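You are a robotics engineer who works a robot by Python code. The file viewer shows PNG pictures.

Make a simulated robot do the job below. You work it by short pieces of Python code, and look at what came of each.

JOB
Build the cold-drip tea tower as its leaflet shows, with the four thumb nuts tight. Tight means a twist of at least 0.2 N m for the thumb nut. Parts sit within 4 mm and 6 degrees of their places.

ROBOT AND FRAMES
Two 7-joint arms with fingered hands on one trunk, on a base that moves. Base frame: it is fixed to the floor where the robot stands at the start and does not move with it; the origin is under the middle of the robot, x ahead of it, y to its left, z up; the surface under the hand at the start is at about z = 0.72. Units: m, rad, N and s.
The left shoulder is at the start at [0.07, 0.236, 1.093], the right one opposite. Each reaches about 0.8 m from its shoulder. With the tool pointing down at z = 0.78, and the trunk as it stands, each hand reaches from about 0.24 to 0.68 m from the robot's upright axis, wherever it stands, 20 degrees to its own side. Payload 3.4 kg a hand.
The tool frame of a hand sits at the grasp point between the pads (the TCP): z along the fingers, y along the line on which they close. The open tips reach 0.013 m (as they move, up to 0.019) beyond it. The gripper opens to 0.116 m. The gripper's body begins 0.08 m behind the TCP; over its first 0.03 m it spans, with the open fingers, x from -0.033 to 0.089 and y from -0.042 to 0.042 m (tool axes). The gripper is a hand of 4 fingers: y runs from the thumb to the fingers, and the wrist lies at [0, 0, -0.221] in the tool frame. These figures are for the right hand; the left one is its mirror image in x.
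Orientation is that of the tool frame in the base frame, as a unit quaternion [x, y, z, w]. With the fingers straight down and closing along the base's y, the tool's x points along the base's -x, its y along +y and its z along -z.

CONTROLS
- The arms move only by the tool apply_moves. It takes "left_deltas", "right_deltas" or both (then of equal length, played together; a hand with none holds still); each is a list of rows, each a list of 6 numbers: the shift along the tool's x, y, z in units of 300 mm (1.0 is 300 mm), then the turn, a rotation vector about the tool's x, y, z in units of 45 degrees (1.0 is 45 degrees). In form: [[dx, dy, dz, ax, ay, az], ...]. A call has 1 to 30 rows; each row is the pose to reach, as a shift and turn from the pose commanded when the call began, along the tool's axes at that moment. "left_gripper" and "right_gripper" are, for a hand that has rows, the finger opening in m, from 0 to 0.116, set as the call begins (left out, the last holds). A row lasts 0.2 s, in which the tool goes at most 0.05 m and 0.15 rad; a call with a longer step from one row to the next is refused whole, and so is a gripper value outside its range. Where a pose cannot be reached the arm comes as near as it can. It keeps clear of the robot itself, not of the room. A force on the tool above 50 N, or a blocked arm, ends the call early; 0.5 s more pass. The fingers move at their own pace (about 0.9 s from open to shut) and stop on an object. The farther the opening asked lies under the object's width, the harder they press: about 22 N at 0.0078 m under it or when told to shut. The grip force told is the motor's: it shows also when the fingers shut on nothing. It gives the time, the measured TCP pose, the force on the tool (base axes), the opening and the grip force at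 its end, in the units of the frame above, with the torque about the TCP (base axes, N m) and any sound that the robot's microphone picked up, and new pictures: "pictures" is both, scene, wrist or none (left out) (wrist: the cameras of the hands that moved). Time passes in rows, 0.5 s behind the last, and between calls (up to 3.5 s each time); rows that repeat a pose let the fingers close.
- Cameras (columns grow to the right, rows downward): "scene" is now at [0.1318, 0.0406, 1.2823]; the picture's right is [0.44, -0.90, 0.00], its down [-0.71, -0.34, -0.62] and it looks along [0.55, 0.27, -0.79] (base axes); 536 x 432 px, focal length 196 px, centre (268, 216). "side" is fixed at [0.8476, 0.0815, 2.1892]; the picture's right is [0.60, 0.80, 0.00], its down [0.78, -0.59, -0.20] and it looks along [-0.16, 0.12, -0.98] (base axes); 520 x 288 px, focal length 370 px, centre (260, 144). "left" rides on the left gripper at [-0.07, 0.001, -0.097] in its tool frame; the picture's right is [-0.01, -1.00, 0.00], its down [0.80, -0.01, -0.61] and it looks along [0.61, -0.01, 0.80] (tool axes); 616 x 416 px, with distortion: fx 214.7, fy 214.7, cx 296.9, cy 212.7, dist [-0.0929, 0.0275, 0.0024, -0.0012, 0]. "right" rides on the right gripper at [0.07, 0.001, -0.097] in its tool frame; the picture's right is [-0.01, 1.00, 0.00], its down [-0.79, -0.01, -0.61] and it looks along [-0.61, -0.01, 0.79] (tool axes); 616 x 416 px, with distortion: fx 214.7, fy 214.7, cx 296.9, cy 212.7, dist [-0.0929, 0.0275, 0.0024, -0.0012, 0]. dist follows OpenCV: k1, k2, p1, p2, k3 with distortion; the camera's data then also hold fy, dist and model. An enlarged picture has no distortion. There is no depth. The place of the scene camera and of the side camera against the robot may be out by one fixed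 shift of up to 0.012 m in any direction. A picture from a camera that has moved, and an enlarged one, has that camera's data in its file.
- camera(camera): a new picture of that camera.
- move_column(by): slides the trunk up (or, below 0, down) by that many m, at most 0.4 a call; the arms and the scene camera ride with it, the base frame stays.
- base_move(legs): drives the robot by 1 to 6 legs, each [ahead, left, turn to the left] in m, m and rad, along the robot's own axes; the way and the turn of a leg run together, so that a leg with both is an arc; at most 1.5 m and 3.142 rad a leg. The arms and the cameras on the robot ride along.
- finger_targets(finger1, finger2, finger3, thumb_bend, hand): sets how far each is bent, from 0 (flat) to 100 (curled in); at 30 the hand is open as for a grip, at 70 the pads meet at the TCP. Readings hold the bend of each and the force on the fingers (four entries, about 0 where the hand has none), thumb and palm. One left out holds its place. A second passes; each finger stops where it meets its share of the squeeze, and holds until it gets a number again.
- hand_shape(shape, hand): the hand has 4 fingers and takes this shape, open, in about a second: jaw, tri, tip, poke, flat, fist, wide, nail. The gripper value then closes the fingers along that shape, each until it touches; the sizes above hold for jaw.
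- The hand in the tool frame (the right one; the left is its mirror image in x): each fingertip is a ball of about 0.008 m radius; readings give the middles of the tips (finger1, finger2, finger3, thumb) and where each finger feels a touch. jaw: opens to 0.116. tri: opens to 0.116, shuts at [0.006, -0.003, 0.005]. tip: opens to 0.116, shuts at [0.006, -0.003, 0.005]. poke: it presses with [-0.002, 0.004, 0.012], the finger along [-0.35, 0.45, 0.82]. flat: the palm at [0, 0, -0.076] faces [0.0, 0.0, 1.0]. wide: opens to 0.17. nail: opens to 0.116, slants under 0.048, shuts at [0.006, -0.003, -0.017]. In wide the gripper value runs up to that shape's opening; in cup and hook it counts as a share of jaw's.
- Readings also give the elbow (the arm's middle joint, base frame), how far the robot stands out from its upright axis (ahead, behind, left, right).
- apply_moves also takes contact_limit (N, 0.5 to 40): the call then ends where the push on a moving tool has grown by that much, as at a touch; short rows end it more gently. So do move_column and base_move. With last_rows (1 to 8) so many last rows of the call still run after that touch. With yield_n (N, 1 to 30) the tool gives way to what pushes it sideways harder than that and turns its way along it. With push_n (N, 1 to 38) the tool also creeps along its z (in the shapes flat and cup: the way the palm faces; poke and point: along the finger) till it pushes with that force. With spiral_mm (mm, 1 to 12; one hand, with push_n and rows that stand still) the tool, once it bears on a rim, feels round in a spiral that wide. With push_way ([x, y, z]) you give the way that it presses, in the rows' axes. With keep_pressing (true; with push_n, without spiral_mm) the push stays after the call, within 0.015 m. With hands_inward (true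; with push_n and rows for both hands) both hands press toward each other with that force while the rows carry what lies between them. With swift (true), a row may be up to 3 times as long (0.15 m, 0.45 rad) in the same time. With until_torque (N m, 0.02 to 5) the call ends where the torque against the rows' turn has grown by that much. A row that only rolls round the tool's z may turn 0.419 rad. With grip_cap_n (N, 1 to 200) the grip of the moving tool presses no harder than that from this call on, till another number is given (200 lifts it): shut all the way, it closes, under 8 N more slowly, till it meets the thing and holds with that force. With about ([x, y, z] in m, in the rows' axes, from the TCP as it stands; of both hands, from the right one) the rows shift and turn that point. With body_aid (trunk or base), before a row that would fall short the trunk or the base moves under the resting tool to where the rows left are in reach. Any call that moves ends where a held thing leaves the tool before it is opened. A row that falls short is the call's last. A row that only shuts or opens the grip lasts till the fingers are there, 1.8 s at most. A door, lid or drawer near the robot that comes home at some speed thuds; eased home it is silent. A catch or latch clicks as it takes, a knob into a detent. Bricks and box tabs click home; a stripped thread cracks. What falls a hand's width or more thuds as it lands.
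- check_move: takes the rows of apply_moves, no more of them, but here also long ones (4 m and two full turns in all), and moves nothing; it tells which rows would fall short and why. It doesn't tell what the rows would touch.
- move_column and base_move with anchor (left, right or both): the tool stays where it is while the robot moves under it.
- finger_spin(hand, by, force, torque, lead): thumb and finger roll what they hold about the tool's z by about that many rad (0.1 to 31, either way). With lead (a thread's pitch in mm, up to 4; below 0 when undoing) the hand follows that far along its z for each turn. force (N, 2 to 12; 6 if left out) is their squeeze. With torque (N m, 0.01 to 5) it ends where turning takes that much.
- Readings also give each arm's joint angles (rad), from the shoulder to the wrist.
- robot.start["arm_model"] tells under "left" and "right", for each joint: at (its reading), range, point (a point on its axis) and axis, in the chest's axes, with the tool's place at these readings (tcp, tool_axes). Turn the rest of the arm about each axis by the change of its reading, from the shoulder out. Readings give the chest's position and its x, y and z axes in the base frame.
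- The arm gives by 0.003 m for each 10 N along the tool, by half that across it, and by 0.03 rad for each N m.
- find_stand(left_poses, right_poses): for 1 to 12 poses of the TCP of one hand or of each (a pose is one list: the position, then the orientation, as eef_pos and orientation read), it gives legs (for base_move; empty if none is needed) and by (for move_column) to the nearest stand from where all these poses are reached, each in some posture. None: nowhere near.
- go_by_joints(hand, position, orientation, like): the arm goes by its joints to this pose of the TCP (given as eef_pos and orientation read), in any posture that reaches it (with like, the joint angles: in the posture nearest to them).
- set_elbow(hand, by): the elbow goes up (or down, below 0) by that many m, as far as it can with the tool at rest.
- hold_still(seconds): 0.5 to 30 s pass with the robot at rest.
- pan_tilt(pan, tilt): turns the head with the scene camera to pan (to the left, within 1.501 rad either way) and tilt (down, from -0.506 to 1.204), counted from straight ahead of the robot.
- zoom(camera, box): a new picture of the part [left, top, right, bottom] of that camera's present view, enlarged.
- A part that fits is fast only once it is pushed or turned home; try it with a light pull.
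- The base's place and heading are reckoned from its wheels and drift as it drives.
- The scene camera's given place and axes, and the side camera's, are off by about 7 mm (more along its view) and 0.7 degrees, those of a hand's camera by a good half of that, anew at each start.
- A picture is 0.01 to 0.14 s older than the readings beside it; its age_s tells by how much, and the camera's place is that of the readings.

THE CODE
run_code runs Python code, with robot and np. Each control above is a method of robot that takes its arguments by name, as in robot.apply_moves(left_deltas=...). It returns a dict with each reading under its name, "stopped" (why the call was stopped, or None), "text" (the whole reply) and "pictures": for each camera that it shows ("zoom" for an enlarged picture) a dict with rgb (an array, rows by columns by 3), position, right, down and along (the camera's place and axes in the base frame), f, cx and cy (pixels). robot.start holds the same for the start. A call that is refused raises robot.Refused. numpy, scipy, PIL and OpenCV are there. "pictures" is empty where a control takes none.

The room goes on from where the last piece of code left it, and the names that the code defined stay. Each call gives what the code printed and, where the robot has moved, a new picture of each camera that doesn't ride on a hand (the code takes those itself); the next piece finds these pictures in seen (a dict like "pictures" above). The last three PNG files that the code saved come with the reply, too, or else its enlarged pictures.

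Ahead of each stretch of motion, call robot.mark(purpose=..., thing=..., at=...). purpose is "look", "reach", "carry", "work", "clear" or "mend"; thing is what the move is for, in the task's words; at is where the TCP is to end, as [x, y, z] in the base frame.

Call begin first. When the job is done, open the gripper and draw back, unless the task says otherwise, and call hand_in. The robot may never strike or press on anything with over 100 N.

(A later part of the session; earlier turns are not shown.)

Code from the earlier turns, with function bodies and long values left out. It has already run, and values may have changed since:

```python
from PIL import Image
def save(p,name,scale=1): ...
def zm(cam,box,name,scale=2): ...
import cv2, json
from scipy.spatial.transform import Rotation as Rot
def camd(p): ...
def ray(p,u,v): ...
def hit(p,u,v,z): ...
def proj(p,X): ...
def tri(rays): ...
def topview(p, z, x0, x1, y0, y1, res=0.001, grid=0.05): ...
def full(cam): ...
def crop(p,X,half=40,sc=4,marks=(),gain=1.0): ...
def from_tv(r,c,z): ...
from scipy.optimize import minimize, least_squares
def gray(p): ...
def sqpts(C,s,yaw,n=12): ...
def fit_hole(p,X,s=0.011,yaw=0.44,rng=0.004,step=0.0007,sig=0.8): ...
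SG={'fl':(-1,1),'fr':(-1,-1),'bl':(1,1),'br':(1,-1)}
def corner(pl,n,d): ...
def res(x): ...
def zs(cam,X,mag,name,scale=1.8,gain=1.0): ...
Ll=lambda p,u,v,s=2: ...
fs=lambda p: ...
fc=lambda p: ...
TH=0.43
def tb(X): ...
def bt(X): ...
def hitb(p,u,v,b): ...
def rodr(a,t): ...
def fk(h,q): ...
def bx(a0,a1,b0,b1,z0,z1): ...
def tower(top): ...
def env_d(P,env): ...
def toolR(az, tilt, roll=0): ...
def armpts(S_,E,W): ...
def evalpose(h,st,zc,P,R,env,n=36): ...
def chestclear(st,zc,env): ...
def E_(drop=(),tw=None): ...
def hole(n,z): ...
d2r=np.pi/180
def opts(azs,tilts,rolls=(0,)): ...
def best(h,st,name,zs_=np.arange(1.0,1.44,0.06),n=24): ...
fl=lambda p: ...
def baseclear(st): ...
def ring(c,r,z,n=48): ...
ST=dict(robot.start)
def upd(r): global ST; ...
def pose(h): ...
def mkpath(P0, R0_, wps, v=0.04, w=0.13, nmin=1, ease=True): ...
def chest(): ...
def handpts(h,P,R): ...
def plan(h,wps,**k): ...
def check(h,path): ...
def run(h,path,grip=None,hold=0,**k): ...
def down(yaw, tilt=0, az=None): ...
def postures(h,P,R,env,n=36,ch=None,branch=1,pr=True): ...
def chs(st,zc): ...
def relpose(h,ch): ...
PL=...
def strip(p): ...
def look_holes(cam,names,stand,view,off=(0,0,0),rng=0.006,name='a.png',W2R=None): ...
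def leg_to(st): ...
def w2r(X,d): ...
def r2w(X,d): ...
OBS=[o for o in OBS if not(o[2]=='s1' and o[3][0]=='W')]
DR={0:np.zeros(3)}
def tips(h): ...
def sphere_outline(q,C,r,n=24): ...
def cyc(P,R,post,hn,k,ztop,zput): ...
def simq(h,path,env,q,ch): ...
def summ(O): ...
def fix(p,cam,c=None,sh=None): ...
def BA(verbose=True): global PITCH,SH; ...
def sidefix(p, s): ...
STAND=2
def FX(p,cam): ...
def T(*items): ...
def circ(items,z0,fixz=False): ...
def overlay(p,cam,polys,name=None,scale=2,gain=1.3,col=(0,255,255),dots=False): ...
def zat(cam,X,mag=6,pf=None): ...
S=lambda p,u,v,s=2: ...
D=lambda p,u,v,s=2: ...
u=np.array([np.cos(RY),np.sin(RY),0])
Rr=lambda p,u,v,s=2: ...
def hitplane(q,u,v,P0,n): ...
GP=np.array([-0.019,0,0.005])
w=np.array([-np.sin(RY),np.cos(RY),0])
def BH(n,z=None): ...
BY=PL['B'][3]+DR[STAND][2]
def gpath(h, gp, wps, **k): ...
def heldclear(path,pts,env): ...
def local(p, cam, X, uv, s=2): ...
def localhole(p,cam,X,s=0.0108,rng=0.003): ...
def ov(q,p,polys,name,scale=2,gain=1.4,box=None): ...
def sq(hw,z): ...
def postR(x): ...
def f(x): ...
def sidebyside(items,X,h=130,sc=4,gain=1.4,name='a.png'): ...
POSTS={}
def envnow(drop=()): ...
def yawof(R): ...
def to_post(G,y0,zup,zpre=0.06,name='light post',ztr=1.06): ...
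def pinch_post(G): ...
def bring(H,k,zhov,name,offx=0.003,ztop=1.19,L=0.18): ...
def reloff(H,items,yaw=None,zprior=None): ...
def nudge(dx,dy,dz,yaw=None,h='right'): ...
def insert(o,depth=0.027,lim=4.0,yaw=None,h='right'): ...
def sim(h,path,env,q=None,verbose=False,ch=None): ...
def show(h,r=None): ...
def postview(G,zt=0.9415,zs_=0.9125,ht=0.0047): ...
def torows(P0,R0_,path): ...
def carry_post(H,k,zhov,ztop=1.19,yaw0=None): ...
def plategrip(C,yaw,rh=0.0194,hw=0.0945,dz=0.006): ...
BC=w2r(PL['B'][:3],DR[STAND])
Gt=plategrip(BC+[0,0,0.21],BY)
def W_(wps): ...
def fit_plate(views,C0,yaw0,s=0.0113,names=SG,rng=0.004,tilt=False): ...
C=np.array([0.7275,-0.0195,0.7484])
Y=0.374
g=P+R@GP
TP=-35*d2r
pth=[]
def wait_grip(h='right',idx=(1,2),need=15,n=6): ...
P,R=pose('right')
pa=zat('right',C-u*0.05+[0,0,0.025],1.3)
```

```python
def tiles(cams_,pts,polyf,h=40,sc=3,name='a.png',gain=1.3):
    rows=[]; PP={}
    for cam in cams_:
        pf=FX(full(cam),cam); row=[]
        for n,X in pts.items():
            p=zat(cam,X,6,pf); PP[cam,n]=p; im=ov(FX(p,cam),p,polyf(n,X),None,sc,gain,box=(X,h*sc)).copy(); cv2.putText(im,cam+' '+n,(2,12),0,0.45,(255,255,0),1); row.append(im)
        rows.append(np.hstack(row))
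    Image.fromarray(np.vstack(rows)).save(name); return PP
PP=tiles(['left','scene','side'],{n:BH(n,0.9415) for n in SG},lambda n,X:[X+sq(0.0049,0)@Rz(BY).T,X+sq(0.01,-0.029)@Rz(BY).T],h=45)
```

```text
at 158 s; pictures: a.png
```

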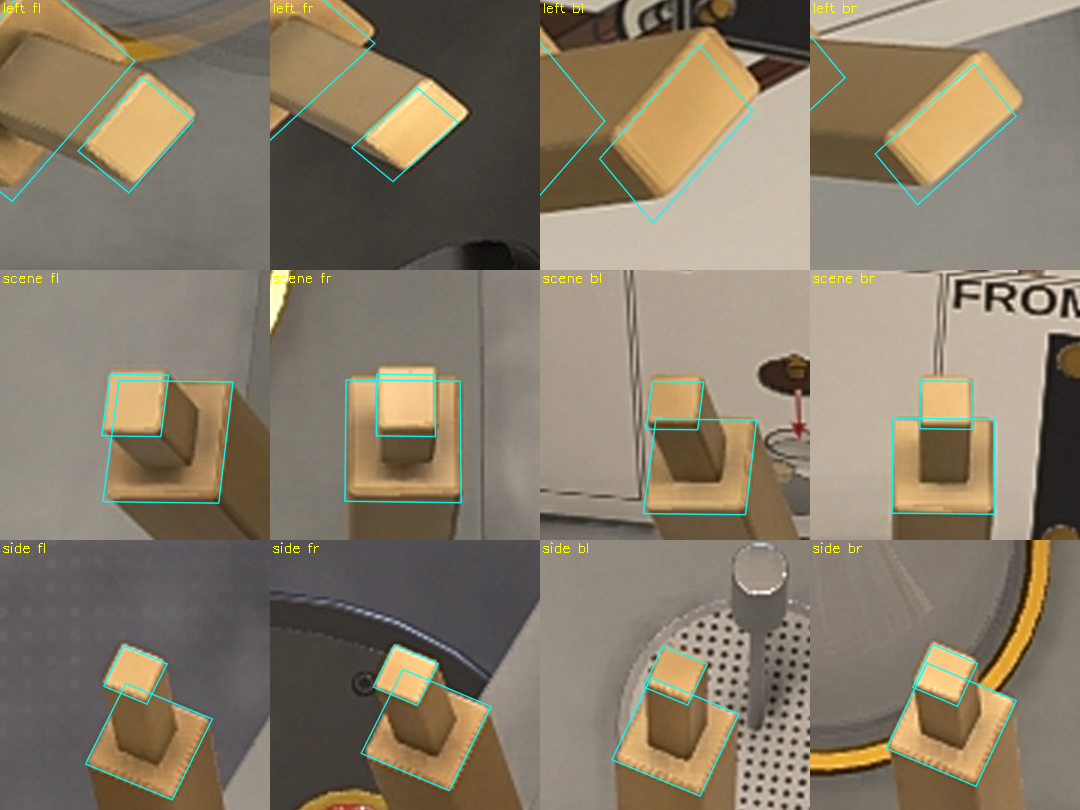

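```python
P,R=pose('right'); Cw=np.array([0.7254,-0.0151,0.7726]); Yw=0.375
CT=R.T@(Cw-P); RP=R.T@Rz(Yw)   # plate centre and axes in the tool
per=np.array([[x,y,z] for x in np.linspace(-.095,.095,7) for y in np.linspace(-.095,.095,7) for z in(0,-0.012)])
platepts=CT+per@RP.T
def PW(wps): return [(np.asarray(c)-Rz(y)@RP.T@CT,Rz(y)@RP.T) for c,y in wps]
Ct=np.r_[BC[:2],0.9635]
wps=PW([(bt([0.62,-0.28,0.83]),Yw+0.02),(bt([0.55,-0.16,0.92]),Yw+0.06),(bt([0.49,-0.03,0.985]),BY),(Ct+[0,0,0.02]-w*0.03,BY),(Ct,BY)])
pth=plan('right',wps,v=0.032)
sim('right',pth,envnow(['light']),verbose=True); print(heldclear(pth,platepts,envnow(['light']))); print(len(pth),check('right',pth))
o_,Rb=chest(); sim('right',pth,envnow(['light']),ch=(o_+[0,0,0.05],Rb))
```

```text
0 [ 0.78  1.17 -2.02  1.38 -2.15  0.96  1.37] E [ 0.52 -0.27  1.26] arm 0.098 rightwall5 hand 0.084 rightwall5 err 0.000 self 0.165
4 [ 0.92  1.37 -2.    1.93 -2.29  1.3   1.56] E [ 0.51 -0.3   1.3 ] arm 0.067 rightwall5 hand 0.154 rightwall5 err 0.000 self 0.177
8 [ 0.99  1.26 -1.93  2.23 -2.22  1.62  1.78] E [ 0.53 -0.28  1.29] arm 0.092 rightwall5 hand 0.157 post_br1 err 0.000 self 0.114
12 [ 1.04  0.92 -1.81  2.31 -1.99  1.88  2.04] E [ 0.56 -0.19  1.26] arm 0.174 rightwall5 hand 0.118 post_fr3 err 0.000 self 0.078
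16 [ 1.03  0.46 -1.7   1.99 -1.84  1.96  2.16] E [ 0.55 -0.07  1.23] arm 0.180 post_fl11 hand 0.100 post_fr3 err 0.000 self 0.094
20 [ 1.03  0.16 -1.68  1.59 -1.84  1.95  2.05] E [0.52 0.   1.22] arm 0.158 post_fl11 hand 0.078 post_fl3 err 0.000 self 0.059
20 [ 1.03  0.16 -1.68  1.59 -1.84  1.95  2.05] E [0.52 0.   1.22] arm 0.158 post_fl11 hand 0.078 post_fl3 err 0.000 self 0.059
MIN arm 0.067 hand 0.078 jointmargin 0.03
{'rightwall': 0.018, 'table': 0.05, 'leaflet': 0.049, 'stand': 0.025, 'globe': 0.032, 'chamber': 0.048, 'post_fl': 0.01, 'post_bl': 0.01, 'post_fr': 0.01, 'post_br': 0.01}
21 every row is in reach
MIN arm 0.095 hand 0.078 jointmargin 0.11 | end 20 [ 0.95  0.12 -1.73  1.45 -1.93  1.86  1.98] E [0.5  0.   1.25] arm 0.158 post_fl11 hand 0.078 post_fl3 err 0.000 self 0.049
at 161 s; pictures: scene, side
```

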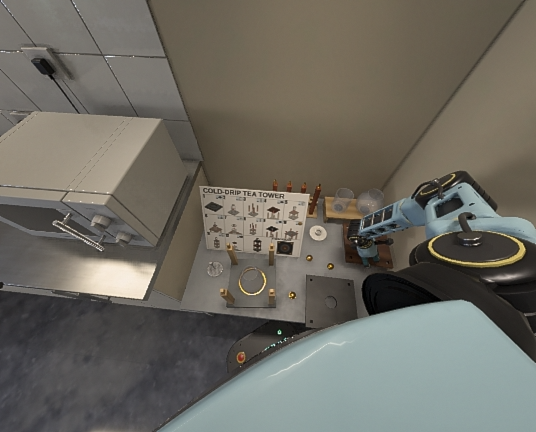

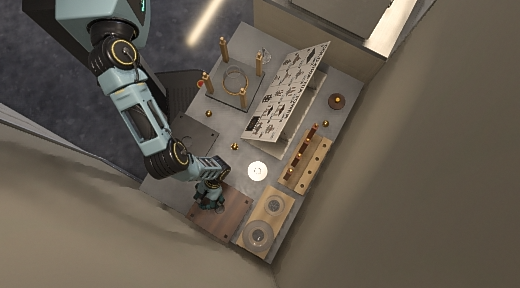

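```python
r=upd(robot.move_column(by=0.05)); show('right')
Ct=np.r_[BC[:2],0.967]
wps=PW([(bt([0.60,-0.25,0.87]),Yw+0.02),(bt([0.55,-0.15,0.935]),Yw+0.06),(bt([0.49,-0.03,0.99]),BY),(Ct+[0,0,0.02]-w*0.03,BY),(Ct,BY)])
pth=plan('right',wps,v=0.032)
sim('right',pth,envnow(['light'])); hc=heldclear(pth,platepts,envnow(['light'])); print(hc); c=check('right',pth); print(len(pth),c)
if 'every row' in c and min(hc.values())>0.01:
    r=run('right',pth); show('right'); print(pose('right')[0]-pth[-1][0])
    def platepoly(n,X): return [X+sq(0.0057,0)@Rz(BY).T, np.r_[X[:2],0.9418]+sq(0.0049,0)@Rz(BY).T]
    PP=tiles(['right','left','scene','side'],{n:BH(n,0.967) for n in SG},platepoly,h=65,sc=2)
```

```text
right t=163.8 stop: None | P [ 0.6776 -0.0467  0.83  ] tb [ 0.5964 -0.3249  0.83  ] z [ 0.205 -0.531 -0.822] yaw 1.954 F [0.0, 1.5, -2.8] T [-0.05, 0.12, -0.03] gap 0.0233 ff [0.1, 18.8, 19.0, 0.0, 0.1, 0.1] q [ 0.75  1.12 -2.02  1.27 -2.1   0.91  1.32] elbow [ 0.52 -0.26  1.3 ] chestz 1.4127 []
MIN arm 0.090 hand 0.082 jointmargin 0.10 | end 19 [ 0.96  0.13 -1.72  1.46 -1.93  1.87  1.98] E [0.5  0.   1.25] arm 0.162 post_fl11 hand 0.082 post_fl3 err 0.000 self 0.051
{'rightwall': 0.022, 'leaflet': 0.049, 'stand': 0.045, 'globe': 0.035, 'chamber': 0.051, 'post_fl': 0.013, 'post_bl': 0.013, 'post_fr': 0.013, 'post_br': 0.013}
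20 every row is in reach
right t=169.1 stop: None | P [0.2997 0.2969 0.9734] tb [0.3962 0.1449 0.9734] z [ 0.283 -0.502 -0.817] yaw 2.087 F [0.6, 0.8, -2.6] T [-0.11, 0.11, -0.01] gap 0.0233 ff [0.1, 18.9, 19.0, 0.1, 0.0, 0.0] q [ 1.11  0.08 -1.91  1.46 -1.74  1.73  2.03] elbow [0.51 0.02 1.28] chestz 1.4134 []
[-0.0029 -0.0002 -0.0014]
at 179 s; pictures: scene, side, a.png
```

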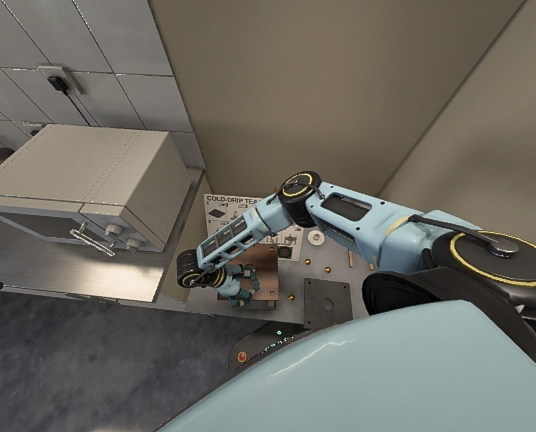

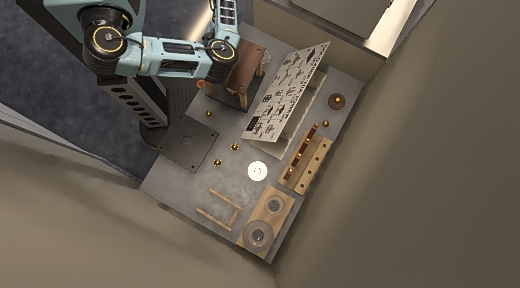

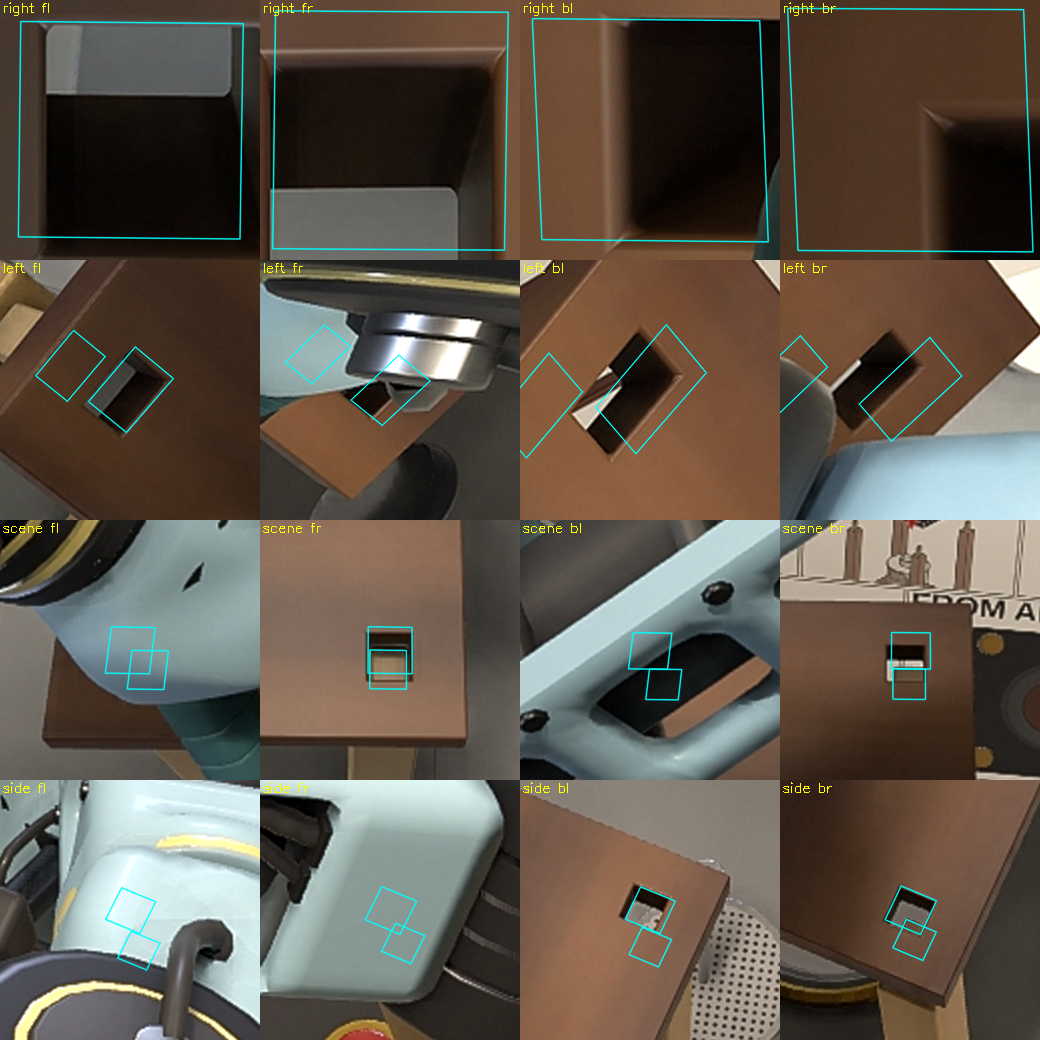

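```python
def crops(items,h,sc,name='a.png',gain=1.5,ncol=4):
    ims=[];M=[]
    for p,cam,X in items:
        u_,v_=np.round(proj(FX(p,cam),X)).astype(int)
        im=cv2.copyMakeBorder(np.clip(np.asarray(p['rgb'])*gain,0,255).astype(np.uint8),h,h,h,h,cv2.BORDER_CONSTANT)[v_:v_+2*h,u_:u_+2*h]
        ims.append(cv2.resize(im,None,fx=sc,fy=sc,interpolation=cv2.INTER_CUBIC)); M.append((p,cam,u_-h,v_-h))
    W=ims[0].shape[1]
    while len(ims)%ncol: ims.append(ims[0]*0)
    Image.fromarray(np.vstack([np.hstack(ims[i:i+ncol]) for i in range(0,len(ims),ncol)])).save(name)
    def g(x,y):
        p,cam,u0,v0=M[int(y//W)*ncol+int(x//W)]; return p,cam,np.array([(x%W+0.5)/sc+u0,(y%W+0.5)/sc+v0])
    return g
t0=robot.camera(camera='right'); pr_=zat('right',np.r_[BC[:2],0.965],1.45)
HP={n:BH(n,0.965) for n in SG}
it=[(zat('right',HP[n],2.5),'right',HP[n]) for n in SG]
it+=[(zat('left',HP[n],4),'left',HP[n]) for n in ['fl','bl','br']]+[(zat('scene',HP['fr'],6),'scene',HP['fr'])]
it+=[(zat('scene',HP['br'],6),'scene',HP['br'])]+[(zat('side',HP[n],6),'side',HP[n]) for n in ['bl','br']]
g=crops(it,36,4)
look_holes('scene',['K_fl','K_bl','K_br'],2,'tmp',rng=0.003,name=None,W2R=DR[2]); look_holes('left',['K_fl','K_bl','K_fr'],2,'tmp',rng=0.003,name=None,W2R=DR[2]); look_holes('side',['K_fl','K_bl','K_br'],0,'tmp',rng=0.003,name=None)
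TMP=[o for o in OBS if o[2]=='tmp']; OBS=[o for o in OBS if o[2]!='tmp']
```

```text
scene K_fl [0.0001 0.0003 0.    ] s 0.0109 yaw 0.404 score 0.89 True
scene K_bl [0.0005 0.0001 0.    ] s 0.0096 yaw 0.426 score 0.99 True
scene K_br [0.0003 0.0003 0.    ] s 0.0094 yaw 0.420 score 1.00 True
left K_fl [0.0011 0.0003 0.    ] s 0.0084 yaw 0.475 score 1.00 True
left K_bl [-0.0028  0.004   0.    ] s 0.0116 yaw 0.452 score 0.04 False
left K_fr [0.001  0.0004 0.    ] s 0.0083 yaw 0.467 score 1.00 True
side K_fl [0.0004 0.0008 0.    ] s 0.0100 yaw 0.448 score 0.68 False
side K_bl [0.0003 0.0002 0.    ] s 0.0107 yaw 0.441 score 0.89 True
side K_br [ 0.0001 -0.      0.    ] s 0.0106 yaw 0.406 score 0.94 True
at 199 s; pictures: a.png
```

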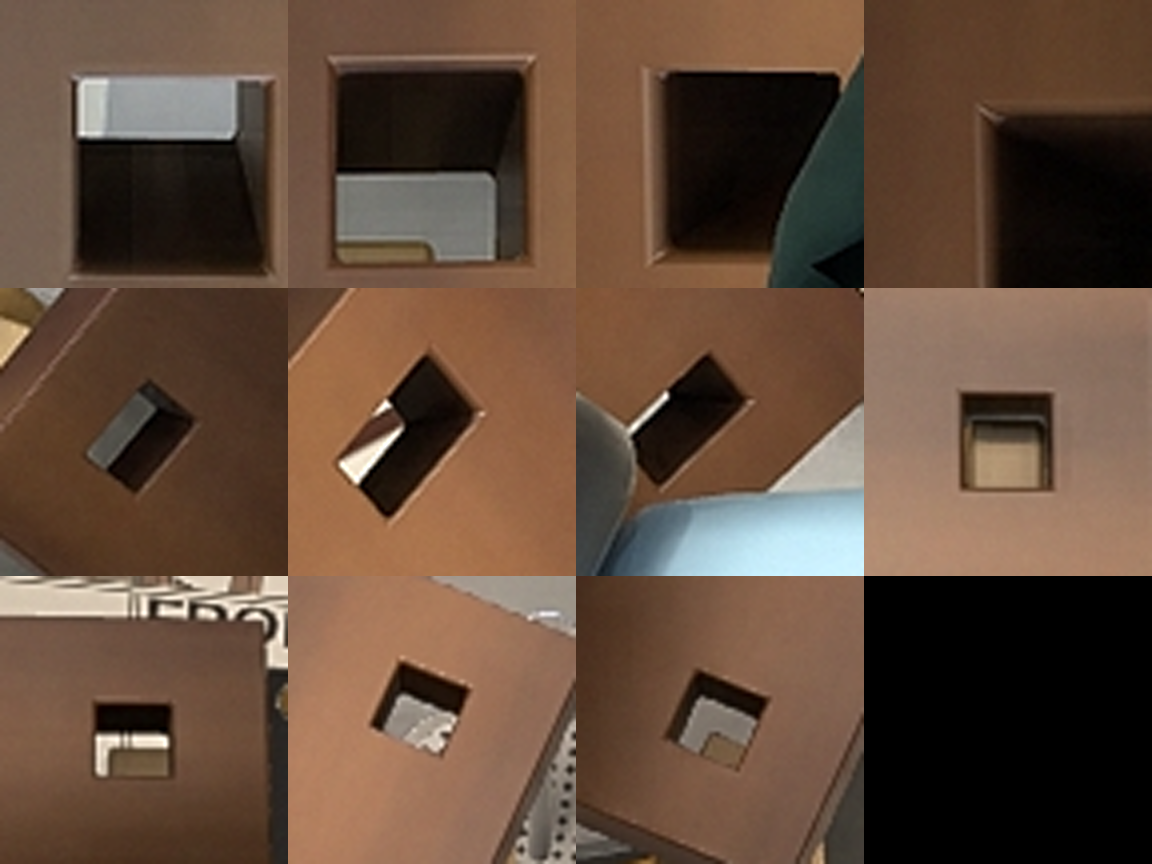

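```python
def fitplate6(obs_,C0,static=(),hs=0.0065):
    cs=['right','left','scene','side']; sig={'right':[.0015]*3+[.003]*3,'left':[.001]*3+[.002]*3,'scene':[.0007]*3+[.001]*3,'side':[.0002]*3+[.0001]*3}
    def cam(p,c,x):
        i=cs.index(c); q=dict(FX(p,c)); d=x[6+6*i:12+6*i]; q['position']=q['position']+d[:3]; Rr_=Rot.from_rotvec(d[3:]).as_matrix()
        for k in('right','down','along'): q[k]=Rr_@q[k]
        return q
    def f(x):
        Rp=Rz(BY)@Rot.from_rotvec(x[3:6]).as_matrix(); C=C0+Rz(BY)@x[:3]; r=[]
        for (p,c,uv),n,l in obs_: r+=list((proj(cam(p,c,x),C+Rp@np.r_[np.array(SG[n])*0.075+np.array(l)*hs,0])-uv)/0.4)
        for p,c,uv,X in static: r+=list((proj(cam(p,c,x),X)-uv)/0.5)
        for i,c in enumerate(cs): r+=list(x[6+6*i:12+6*i]/sig[c])
        return r
    r=least_squares(f,np.zeros(30),x_scale=0.001); x=r.x; sd=np.sqrt(np.diag(np.linalg.inv(r.jac.T@r.jac)))
    print('shift',x[:3],'rot',x[3:6],'sd',sd[:6]); print('res',np.round(r.fun,1))
    Rp=Rot.from_rotvec(x[3:6]).as_matrix()
    for n in SG:
        v=np.r_[np.array(SG[n])*0.075,0]; print(n,(x[:3]+Rp@v-v+[0,0,C0[2]]).round(4))
    return x[:6]
ob=[(g(173,176),'fl',(0,0)),(g(431.5,162),'fr',(0,0)),(g(643,67),'bl',(1,-1)),(g(646,267),'bl',(1,1)),(g(975,103),'br',(1,-1)),
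    (g(142,437),'fl',(0,0)),(g(409.5,436),'bl',(0,0)),(g(684.5,420),'br',(0,0)),(g(1007,440),'fr',(0,0)),(g(134,739),'br',(0,0)),(g(421,707),'bl',(0,0)),(g(718,719),'br',(0,0))]
stat=[(p,c,uv,w2r(corner(PL['K'],n[2:],0.15),DR[2])) for c,s,v,n,p,uv in TMP if c!='side']
stat+=[(*g(1006,421),BH('fr',0.9418)+Rz(BY)@[0.0046+0.0005,0,0])]
C0=np.r_[BC[:2],0.965]; x=fitplate6(ob,C0,stat)
```

```text
shift [-0.0017  0.0008 -0.0017] rot [0.0244 0.018  0.0082] sd [0.0002 0.0002 0.0005 0.0018 0.0024 0.0011]
res [ 0.6  0.5 -0.8  0.5 -0.4 -3.4  0.7  2.8 -0.1 -0.4 -0.5  0.7  0.1 -0.2  0.   0.3 -0.2 -0.1 -0.2 -0.6  0.3  0.3  0.   0.2  0.8 -0.7 -0.2  0.3  0.3
  0.2  0.2 -0.6  0.1 -0.1 -0.5  1.  -0.4 -0.4 -0.6 -0.   0.6 -0.4 -1.3 -0.8 -0.1  0.   0.2  0.4 -0.6  0.2  0.5 -0.3  0.1  0.2  0.4 -0.  -0.2 -0.1
 -0.3 -0.1]
fl [-0.0023  0.0002  0.9665]
fr [-0.0011  0.0002  0.9628]
bl [-0.0023  0.0014  0.9638]
br [-0.0011  0.0015  0.9601]
at 199 s; pictures: none, as the robot has not moved
```

```python
def platemove(x,C0,dz,n=2):
    P,R=pose('right'); C=C0+Rz(BY)@x[:3]; out=[]
    for t in np.linspace(0,1,n+1)[1:]:
        dR=Rz(BY)@Rot.from_rotvec(-x[3:6]*t).as_matrix()@Rz(-BY)
        out.append((C+dR@(P-C)+Rz(BY)@np.array([-x[0],-x[1],dz])*t,dR@R))
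    return out
r=run('right',platemove(x,C0,-0.005)); show('right')
def platelook(z,which):
    HP={n:BH(n,z) for n in SG}; pf={c:FX(full(c),c) for c in {c for c,_ in which}}
    it=[(zat(c,HP[n],{'right':2.0,'left':4,'scene':6,'side':6}[c],pf[c]),c,HP[n]) for c,n in which]
    return crops(it,36,4)
WH=[('right',n) for n in SG]+[('left','fl'),('left','bl'),('left','br'),('scene','fr'),('scene','br'),('side','bl'),('side','br')]
g=platelook(0.9585,WH)
def statics(cl):
    global OBS
    import io,contextlib
    with contextlib.redirect_stdout(io.StringIO()):
        for c,ns in cl: look_holes(c,ns,STAND,'tmp',rng=0.003,name=None,W2R=DR[STAND])
    TMP=[o for o in OBS if o[2]=='tmp']; OBS=[o for o in OBS if o[2]!='tmp']
    return [(p,c,uv,w2r(corner(PL['K'],n[2:],0.15),DR[STAND])) for c,s,v,n,p,uv in TMP]
stat=statics([('scene',['K_fl','K_bl','K_br']),('left',['K_fl','K_fr'])]); print(len(stat))
```

```text
right t=201.9 stop: None | P [0.3003 0.2972 0.9677] tb [0.3969 0.145  0.9677] z [ 0.297 -0.514 -0.805] yaw 2.067 F [0.4, 0.2, -2.7] T [-0.12, 0.14, -0.01] gap 0.0233 ff [0.0, 19.1, 19.0, 0.1, 0.1, 0.1] q [ 1.1   0.06 -1.92  1.42 -1.75  1.74  2.03] elbow [0.51 0.03 1.28] chestz 1.4134 []
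5
at 214 s; pictures: scene, side, a.png
```

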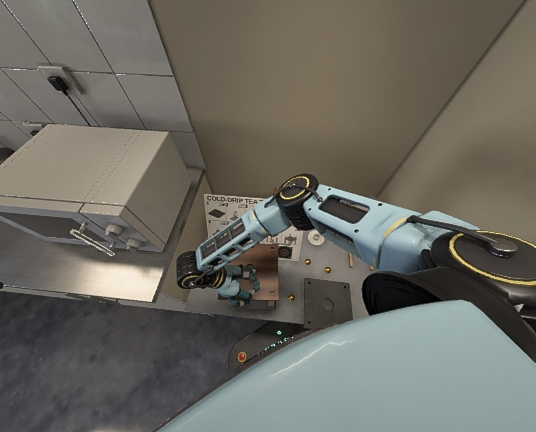

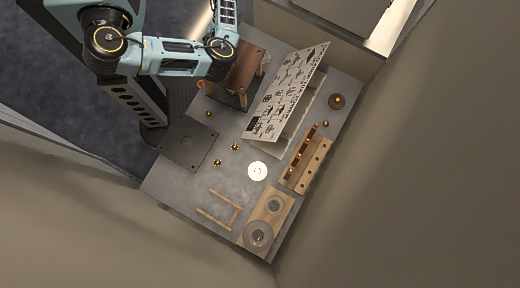

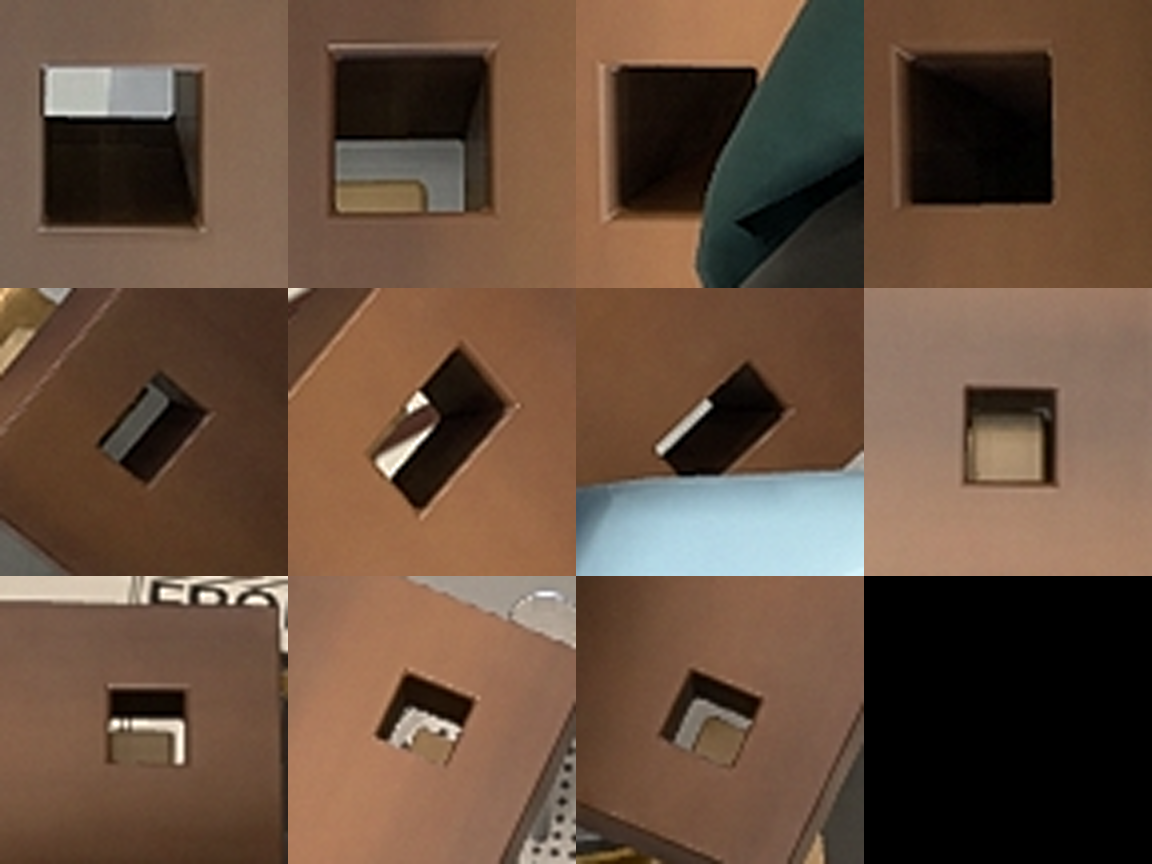

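```python
ob=[(g(122.3,148.5),'fl',(0,0)),(g(412.8,128.5),'fr',(0,0)),(g(600.5,142),'bl',(1,0)),(g(893,127.5),'br',(1,0)),
    (g(155.3,429.5),'fl',(0,0)),(g(441.5,429.5),'bl',(0,0)),(g(724.5,430),'br',(0,0)),(g(1010.8,436.5),'fr',(0,0)),(g(146.8,725.5),'br',(0,0)),(g(427,718),'bl',(0,0)),(g(712.3,717.5),'br',(0,0))]
TN=lambda n,a,b:BH(n,0.9415)+Rz(BY)@[a*0.0047,b*0.0047,0]
st2=stat+[(*g(1007,414),TN('fr',1.1,0)),(*g(174,731),TN('br',1,-1)),(*g(423,728),TN('bl',-1,1)),(*g(708,714),TN('br',-1,1)),(*g(424,181),TN('fr',-0.9,-1))]
C0=np.r_[BC[:2],0.9585]; x=fitplate6(ob,C0,st2)
```

```text
shift [-0.0009 -0.0002 -0.0004] rot [ 0.0031  0.0024 -0.0019] sd [0.0001 0.0001 0.0003 0.0018 0.0021 0.0011]
res [ 0.9  0.  -0.4 -0.4 -0.3 -0.8 -0.4  0.3 -1.3  0.1  0.7 -0.1 -0.7  0.3 -0.9 -0.1  0.2  0.3  0.5 -0.3  0.6  0.3  0.9 -0.6  0.2  0.   0.4 -0.1  0.9
 -0.4  0.4  0.2 -0.4 -0.6 -0.2  1.1 -2.9  0.1  0.8  1.5  0.5  1.4 -1.6 -0.5 -0.9  0.3  0.3 -0.2 -1.6 -0.2 -0.9 -0.5  0.1  0.5 -0.6  0.4 -0.2 -0.6
  0.   0.3  0.6 -0.9 -0.4 -0.6 -0.5  0.2]
fl [-0.0007 -0.0001  0.9585]
fr [-0.001  -0.0001  0.9581]
bl [-0.0007 -0.0003  0.9582]
br [-0.001  -0.0003  0.9577]
at 214 s; pictures: none, as the robot has not moved
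```

```python
x[0]-=0.0001; x[3:5]*=0.5
P0=pose('right')[0]; p1=platemove(x,C0,-0.002,1); P1,R1=p1[0]
pth=p1+[(P1-[0,0,z],R1) for z in (0.003,0.006,0.010,0.014,0.018,0.022,0.026,0.030,0.034,0.037)]
r=run('right',pth,contact_limit=5.0); show('right'); print(pose('right')[0]-P0)
pa=zs('right',np.r_[BC[:2],0.925]-u*0.04,1.2,'a.png',1.4,1.3); pc=zs('left',np.r_[BC[:2],0.92],2.5,'b.png',1.4,1.3)
```

```text
right t=218.7 stop: stopped in row 11 (right hand): the force on the tool changed by as much as was asked; the commanded pose now lies on the row's line, as far along as the tool got | P [0.3011 0.2984 0.9342] tb [0.3981 0.1457 0.9342] z [ 0.298 -0.511 -0.806] yaw 2.063 F [0.6, -0.6, 0.5] T [-0.06, 0.1, -0.03] gap 0.0236 ff [0.0, 20.2, 20.1, 0.0, 0.1, 0.1] q [ 1.04  0.02 -1.96  1.29 -1.79  1.68  1.97] elbow [0.49 0.03 1.26] chestz 1.4133 []
[ 0.0008  0.0012 -0.0335]
at 221 s; pictures: scene, side, a.png, b.png
```

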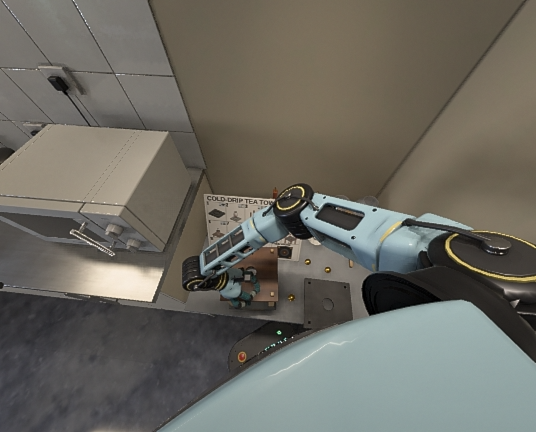

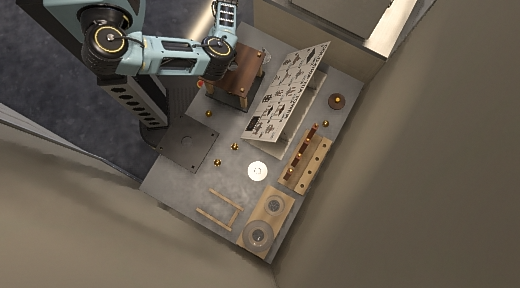

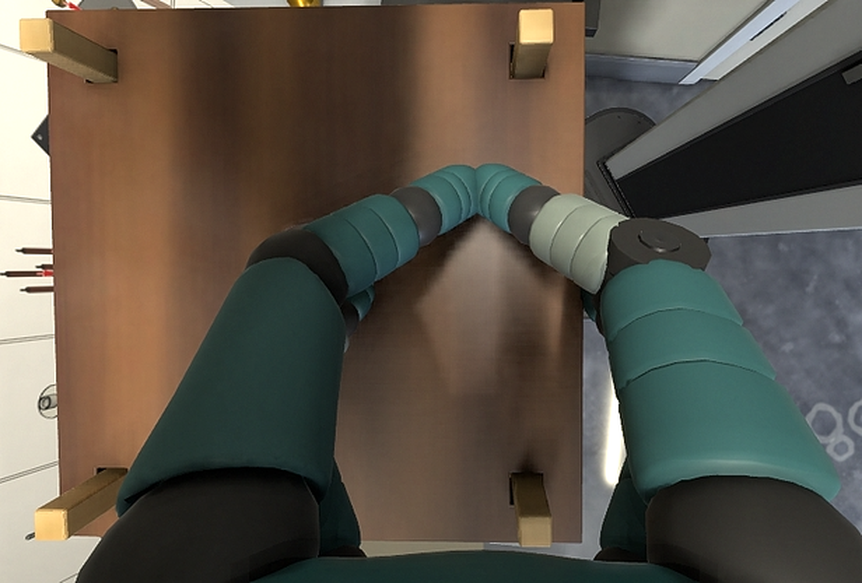

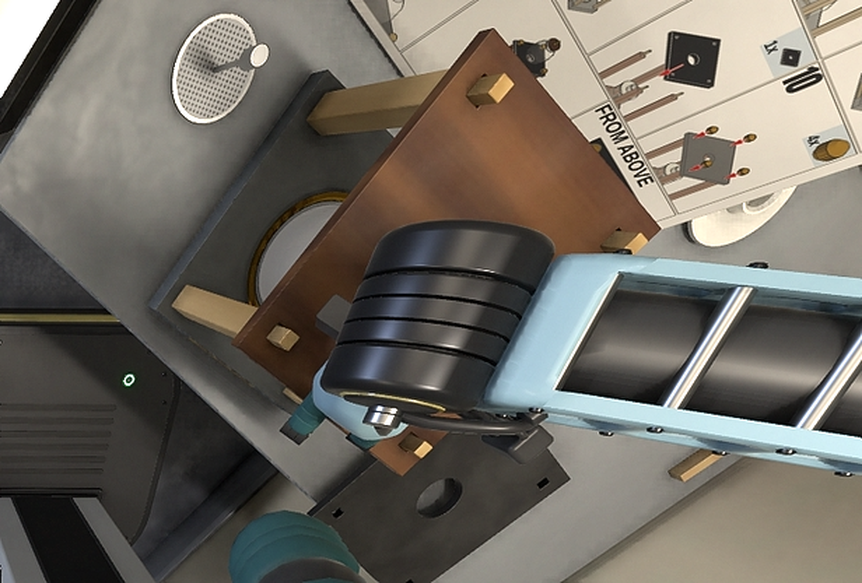

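```python
def envnow(drop=()):
    e=E_(['carafe','light']+list(drop)); e['tower']=tower(TOP)
    for n,zt in POSTS.items():
        c=tb(BH(n)); e['post_'+n]=bx(c[0]-.01,c[0]+.01,c[1]-.01,c[1]+.01,0.72,zt)
    e.update(EXTRA); return e
TOP=0.9245; EXTRA={}
CH=w2r([0.8406+0.0045,0.1588+0.0005,0.880],DR[2])
pe=zat('side',CH+[0.02,-0.05,-0.03],4)
overlay(pe,'side',[ring(CH,0.0374,0.880),ring(CH,0.0228,0.781)],'a.png',dots=True)
Rc=down(TH+np.pi/2)
P,R=pose('right'); gg=P+R@GP
via=np.r_[CH[:2],0.866+0.18+0.06]
pth=[(P,R)]*3+mkpath(P,R,[(P+[0,0,0.05],R),(bt([0.55,0.02,1.06]),down(TH+np.pi/2,-0.25)),(via,Rc)])
sim('right',pth,envnow(),verbose=True); print(len(pth),check('right',pth))
```

```text
0 [ 1.04  0.02 -1.96  1.29 -1.79  1.68  1.97] E [0.49 0.03 1.26] arm 0.120 post_fl11 hand 0.039 post_fl3 err 0.000 self 0.042
4 [ 1.15  0.13 -1.89  1.54 -1.73  1.75  2.07] E [0.52 0.02 1.29] arm 0.180 microwave11 hand 0.101 post_fl3 err 0.000 self 0.061
8 [ 1.34  0.81 -1.85  2.07 -1.83  1.59  1.9 ] E [ 0.58 -0.15  1.36] arm 0.219 rightwall5 hand 0.167 post_br4 err 0.000 self 0.136
12 [ 1.44  1.33 -1.81  2.06 -1.82  1.44  1.37] E [ 0.54 -0.28  1.39] arm 0.093 rightwall5 hand 0.179 leaflet4 err 0.000 self 0.175
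16 [ 1.49  1.47 -1.76  1.65 -1.66  1.35  0.8 ] E [ 0.51 -0.3   1.4 ] arm 0.064 rightwall5 hand 0.161 backwall0 err 0.000 self 0.182
20 [ 1.46  1.31 -1.74  1.02 -1.45  1.32  0.3 ] E [ 0.54 -0.27  1.4 ] arm 0.065 backwall11 hand 0.070 backwall0 err 0.000 self 0.174
20 [ 1.46  1.31 -1.74  1.02 -1.45  1.32  0.3 ] E [ 0.54 -0.27  1.4 ] arm 0.065 backwall11 hand 0.070 backwall0 err 0.000 self 0.174
MIN arm 0.064 hand 0.039 jointmargin 0.25
21 every row is in reach
at 225 s; pictures: scene, side, a.png
```

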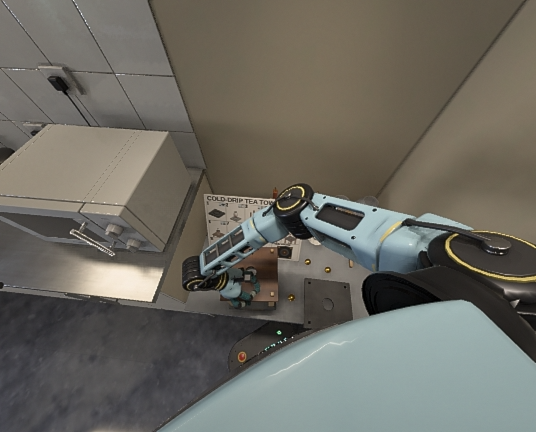

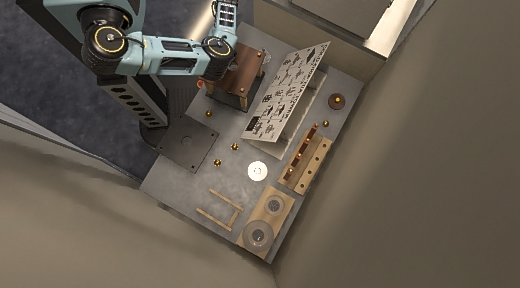

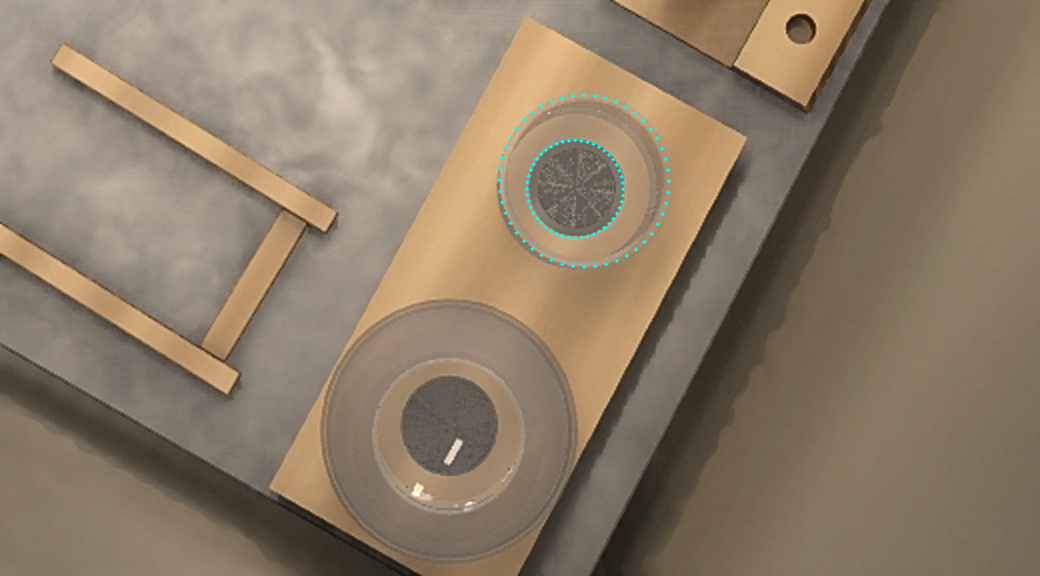

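```python
robot.mark(purpose='clear',thing='brown plate',at=[float(x) for x in P+[0,0,0.05]])
r=run('right',[(P,R)],grip=0.086); print(ST['right_finger forces'],ST['right_fingertips'])
if max(ST['right_finger forces'])<1:
    P,R=pose('right'); CH=CH+[0,-0.0005,0]
    via=np.r_[CH[:2],0.866+0.18+0.055]
    pth=mkpath(P,R,[(P+[0,0,0.05],R),(bt([0.55,0.02,1.06]),down(TH+np.pi/2,-0.25)),(via,Rc)])
    robot.mark(purpose='reach',thing='tea chamber',at=[float(CH[0]),float(CH[1]),0.866])
    r=run('right',pth); show('right')
    r=upd(robot.move_column(by=-0.18)); show('right')
    pa=zat('right',CH,1.6); overlay(pa,'right',[ring(CH,0.0374,0.880),ring(CH,0.0228,0.781)],'a.png',dots=True)
    pc=zs('left',np.r_[BC[:2],0.92],2.2,'b.png',1.4,1.3)
```

```text
[0.0, 0.0, 0.0, 0.0, 0.0, 0.0] [[0.0194, 0.0514, 0.0046], [-0.0191, 0.0523, 0.005], [-0.0187, -0.0517, 0.0049], [0.0196, -0.0505, 0.0053]]
right t=232.0 stop: None | P [0.8472 0.1545 1.0987] tb [ 0.8345 -0.2127  1.0987] z [ 0.003  0.005 -1.   ] yaw 2.010 F [-0.2, 0.3, -0.2] T [0.02, 0.0, -0.03] gap 0.0872 ff [0.0, 0.1, 0.0, 0.1, 0.1, 0.0] q [ 1.4   1.31 -1.68  1.02 -1.47  1.31  0.3 ] elbow [ 0.54 -0.27  1.4 ] chestz 1.4151 []
right t=234.7 stop: None | P [0.8441 0.1537 0.9199] tb [ 0.8313 -0.2122  0.9199] z [ 0.002  0.003 -1.   ] yaw 2.010 F [-0.6, 0.2, 0.0] T [0.01, -0.02, 0.0] gap 0.0872 ff [0.0, 0.0, 0.0, 0.0, 0.0, 0.0] q [ 1.45  1.3  -1.74  1.02 -1.44  1.3   0.3 ] elbow [ 0.54 -0.27  1.22] chestz 1.2366 []
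at 235 s; pictures: scene, side, a.png, b.png
```

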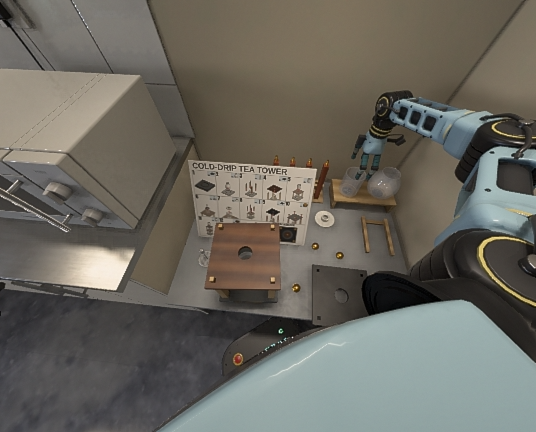

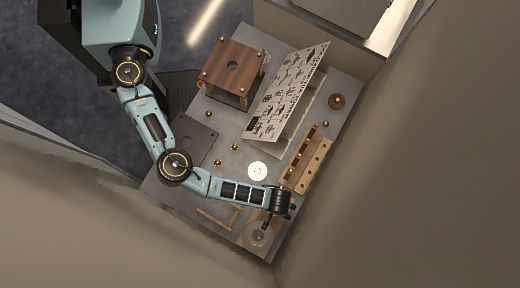

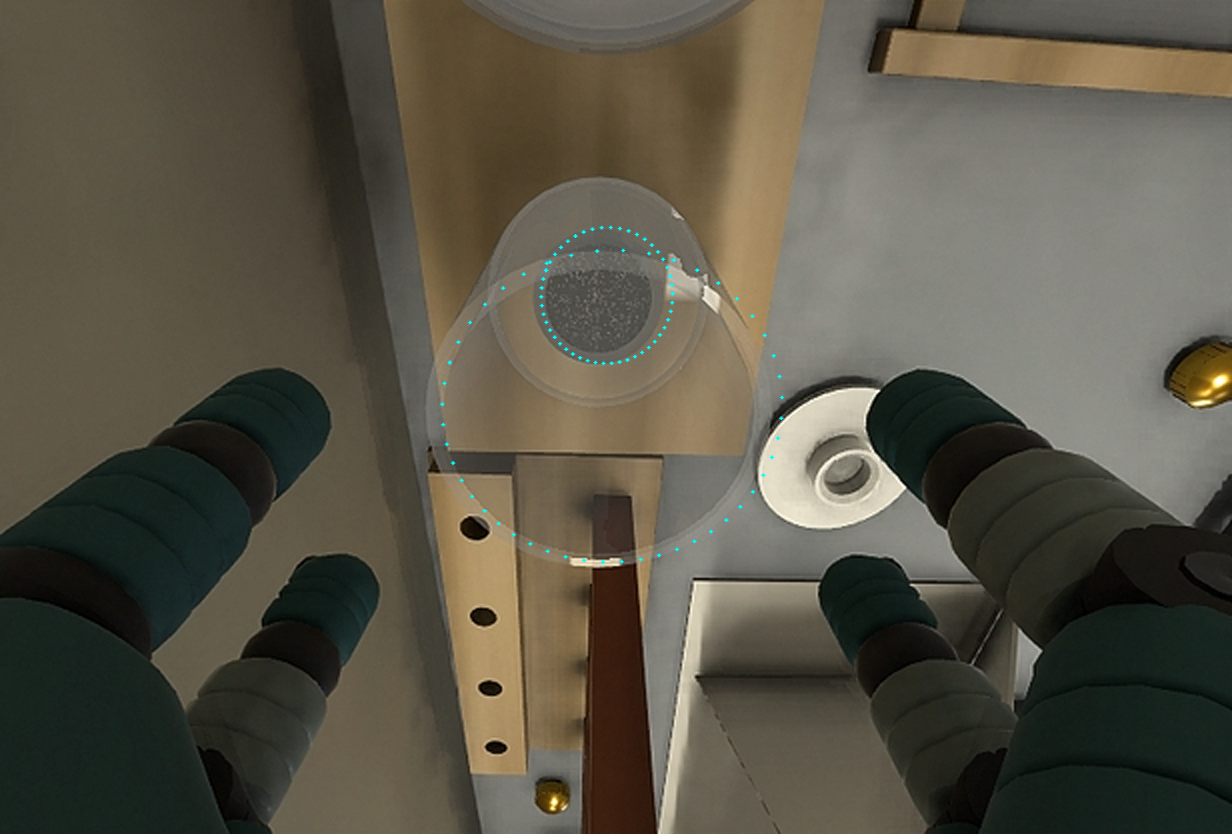

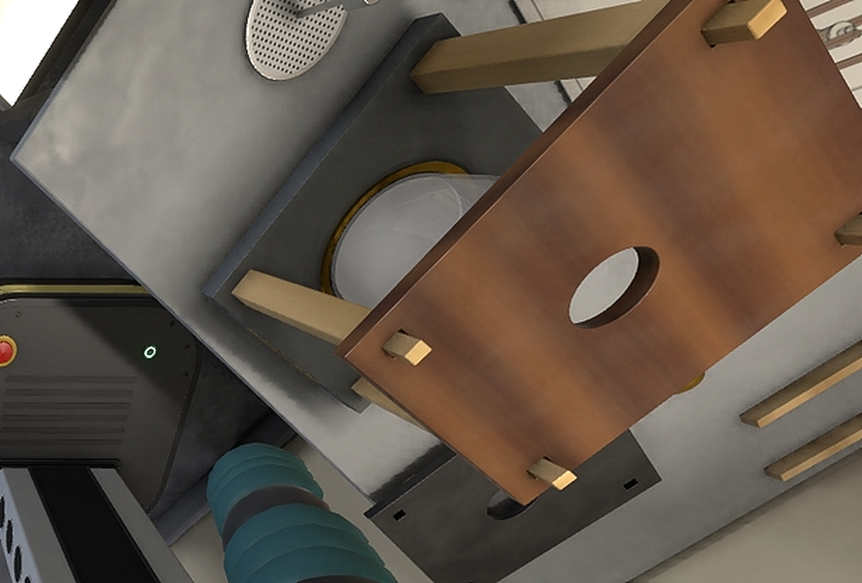

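```python
for h in ['right','left']:
    P,R=pose(h); p=full(h); print(h,R.T@(p['position']-P),R.T@p['right'],R.T@p['along'])
RAWT={'right':(np.array([0.0697,0.001,-0.0975]),np.array([-0.009,1,0.0]),np.array([-0.6065,-0.006,0.795])),
      'left':(np.array([-0.0697,0.0005,-0.0978]),np.array([-0.009,-1,0.0]),np.array([0.6065,-0.006,0.795]))}
def rigid(p,h):
    P,R=pose(h); t,rt,al=RAWT[h]; al=al/np.linalg.norm(al); rt=rt-al*(rt@al); rt/=np.linalg.norm(rt)
    q=dict(p); q['position']=P+R@t; q['right']=R@rt; q['along']=R@al; q['down']=R@np.cross(al,rt); return q
pa2=rigid(pa,'right'); P,R=pose('right')
c,e=circ([(pa2,'right',2,[(427,410),(597,251),(768,415),(597,566),(478,300),(720,305),(478,520),(715,522)])],0.880,True); print('rim',c,e,R.T@(np.r_[c[:2],0.88]-P))
c2,e=circ([(pa2,'right',2,[(533,297),(598,229),(665,297),(598,364)])],0.781,True); print('hole',c2,e)
overlay(pa2,'right',[sphere_outline(FX(pa2,'right'),c_,0.008) for c_ in tips('right')],'a.png',dots=True,scale=1.5)
```

```text
right [ 0.07   -0.0005 -0.097 ] [-0.0111  1.      0.0007] [-0.6067 -0.0073  0.7949]
left [-0.0696 -0.0001 -0.0964] [-0.0076 -1.      0.0005] [ 0.6047 -0.0042  0.7964]
rim [0.8436 0.1553 0.0378 0.88  ] 0.0005 [-0.0016 -0.0001  0.0399]
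hole [0.8434 0.1545 0.0228 0.781 ] 0.0001
at 235 s; pictures: a.png
```

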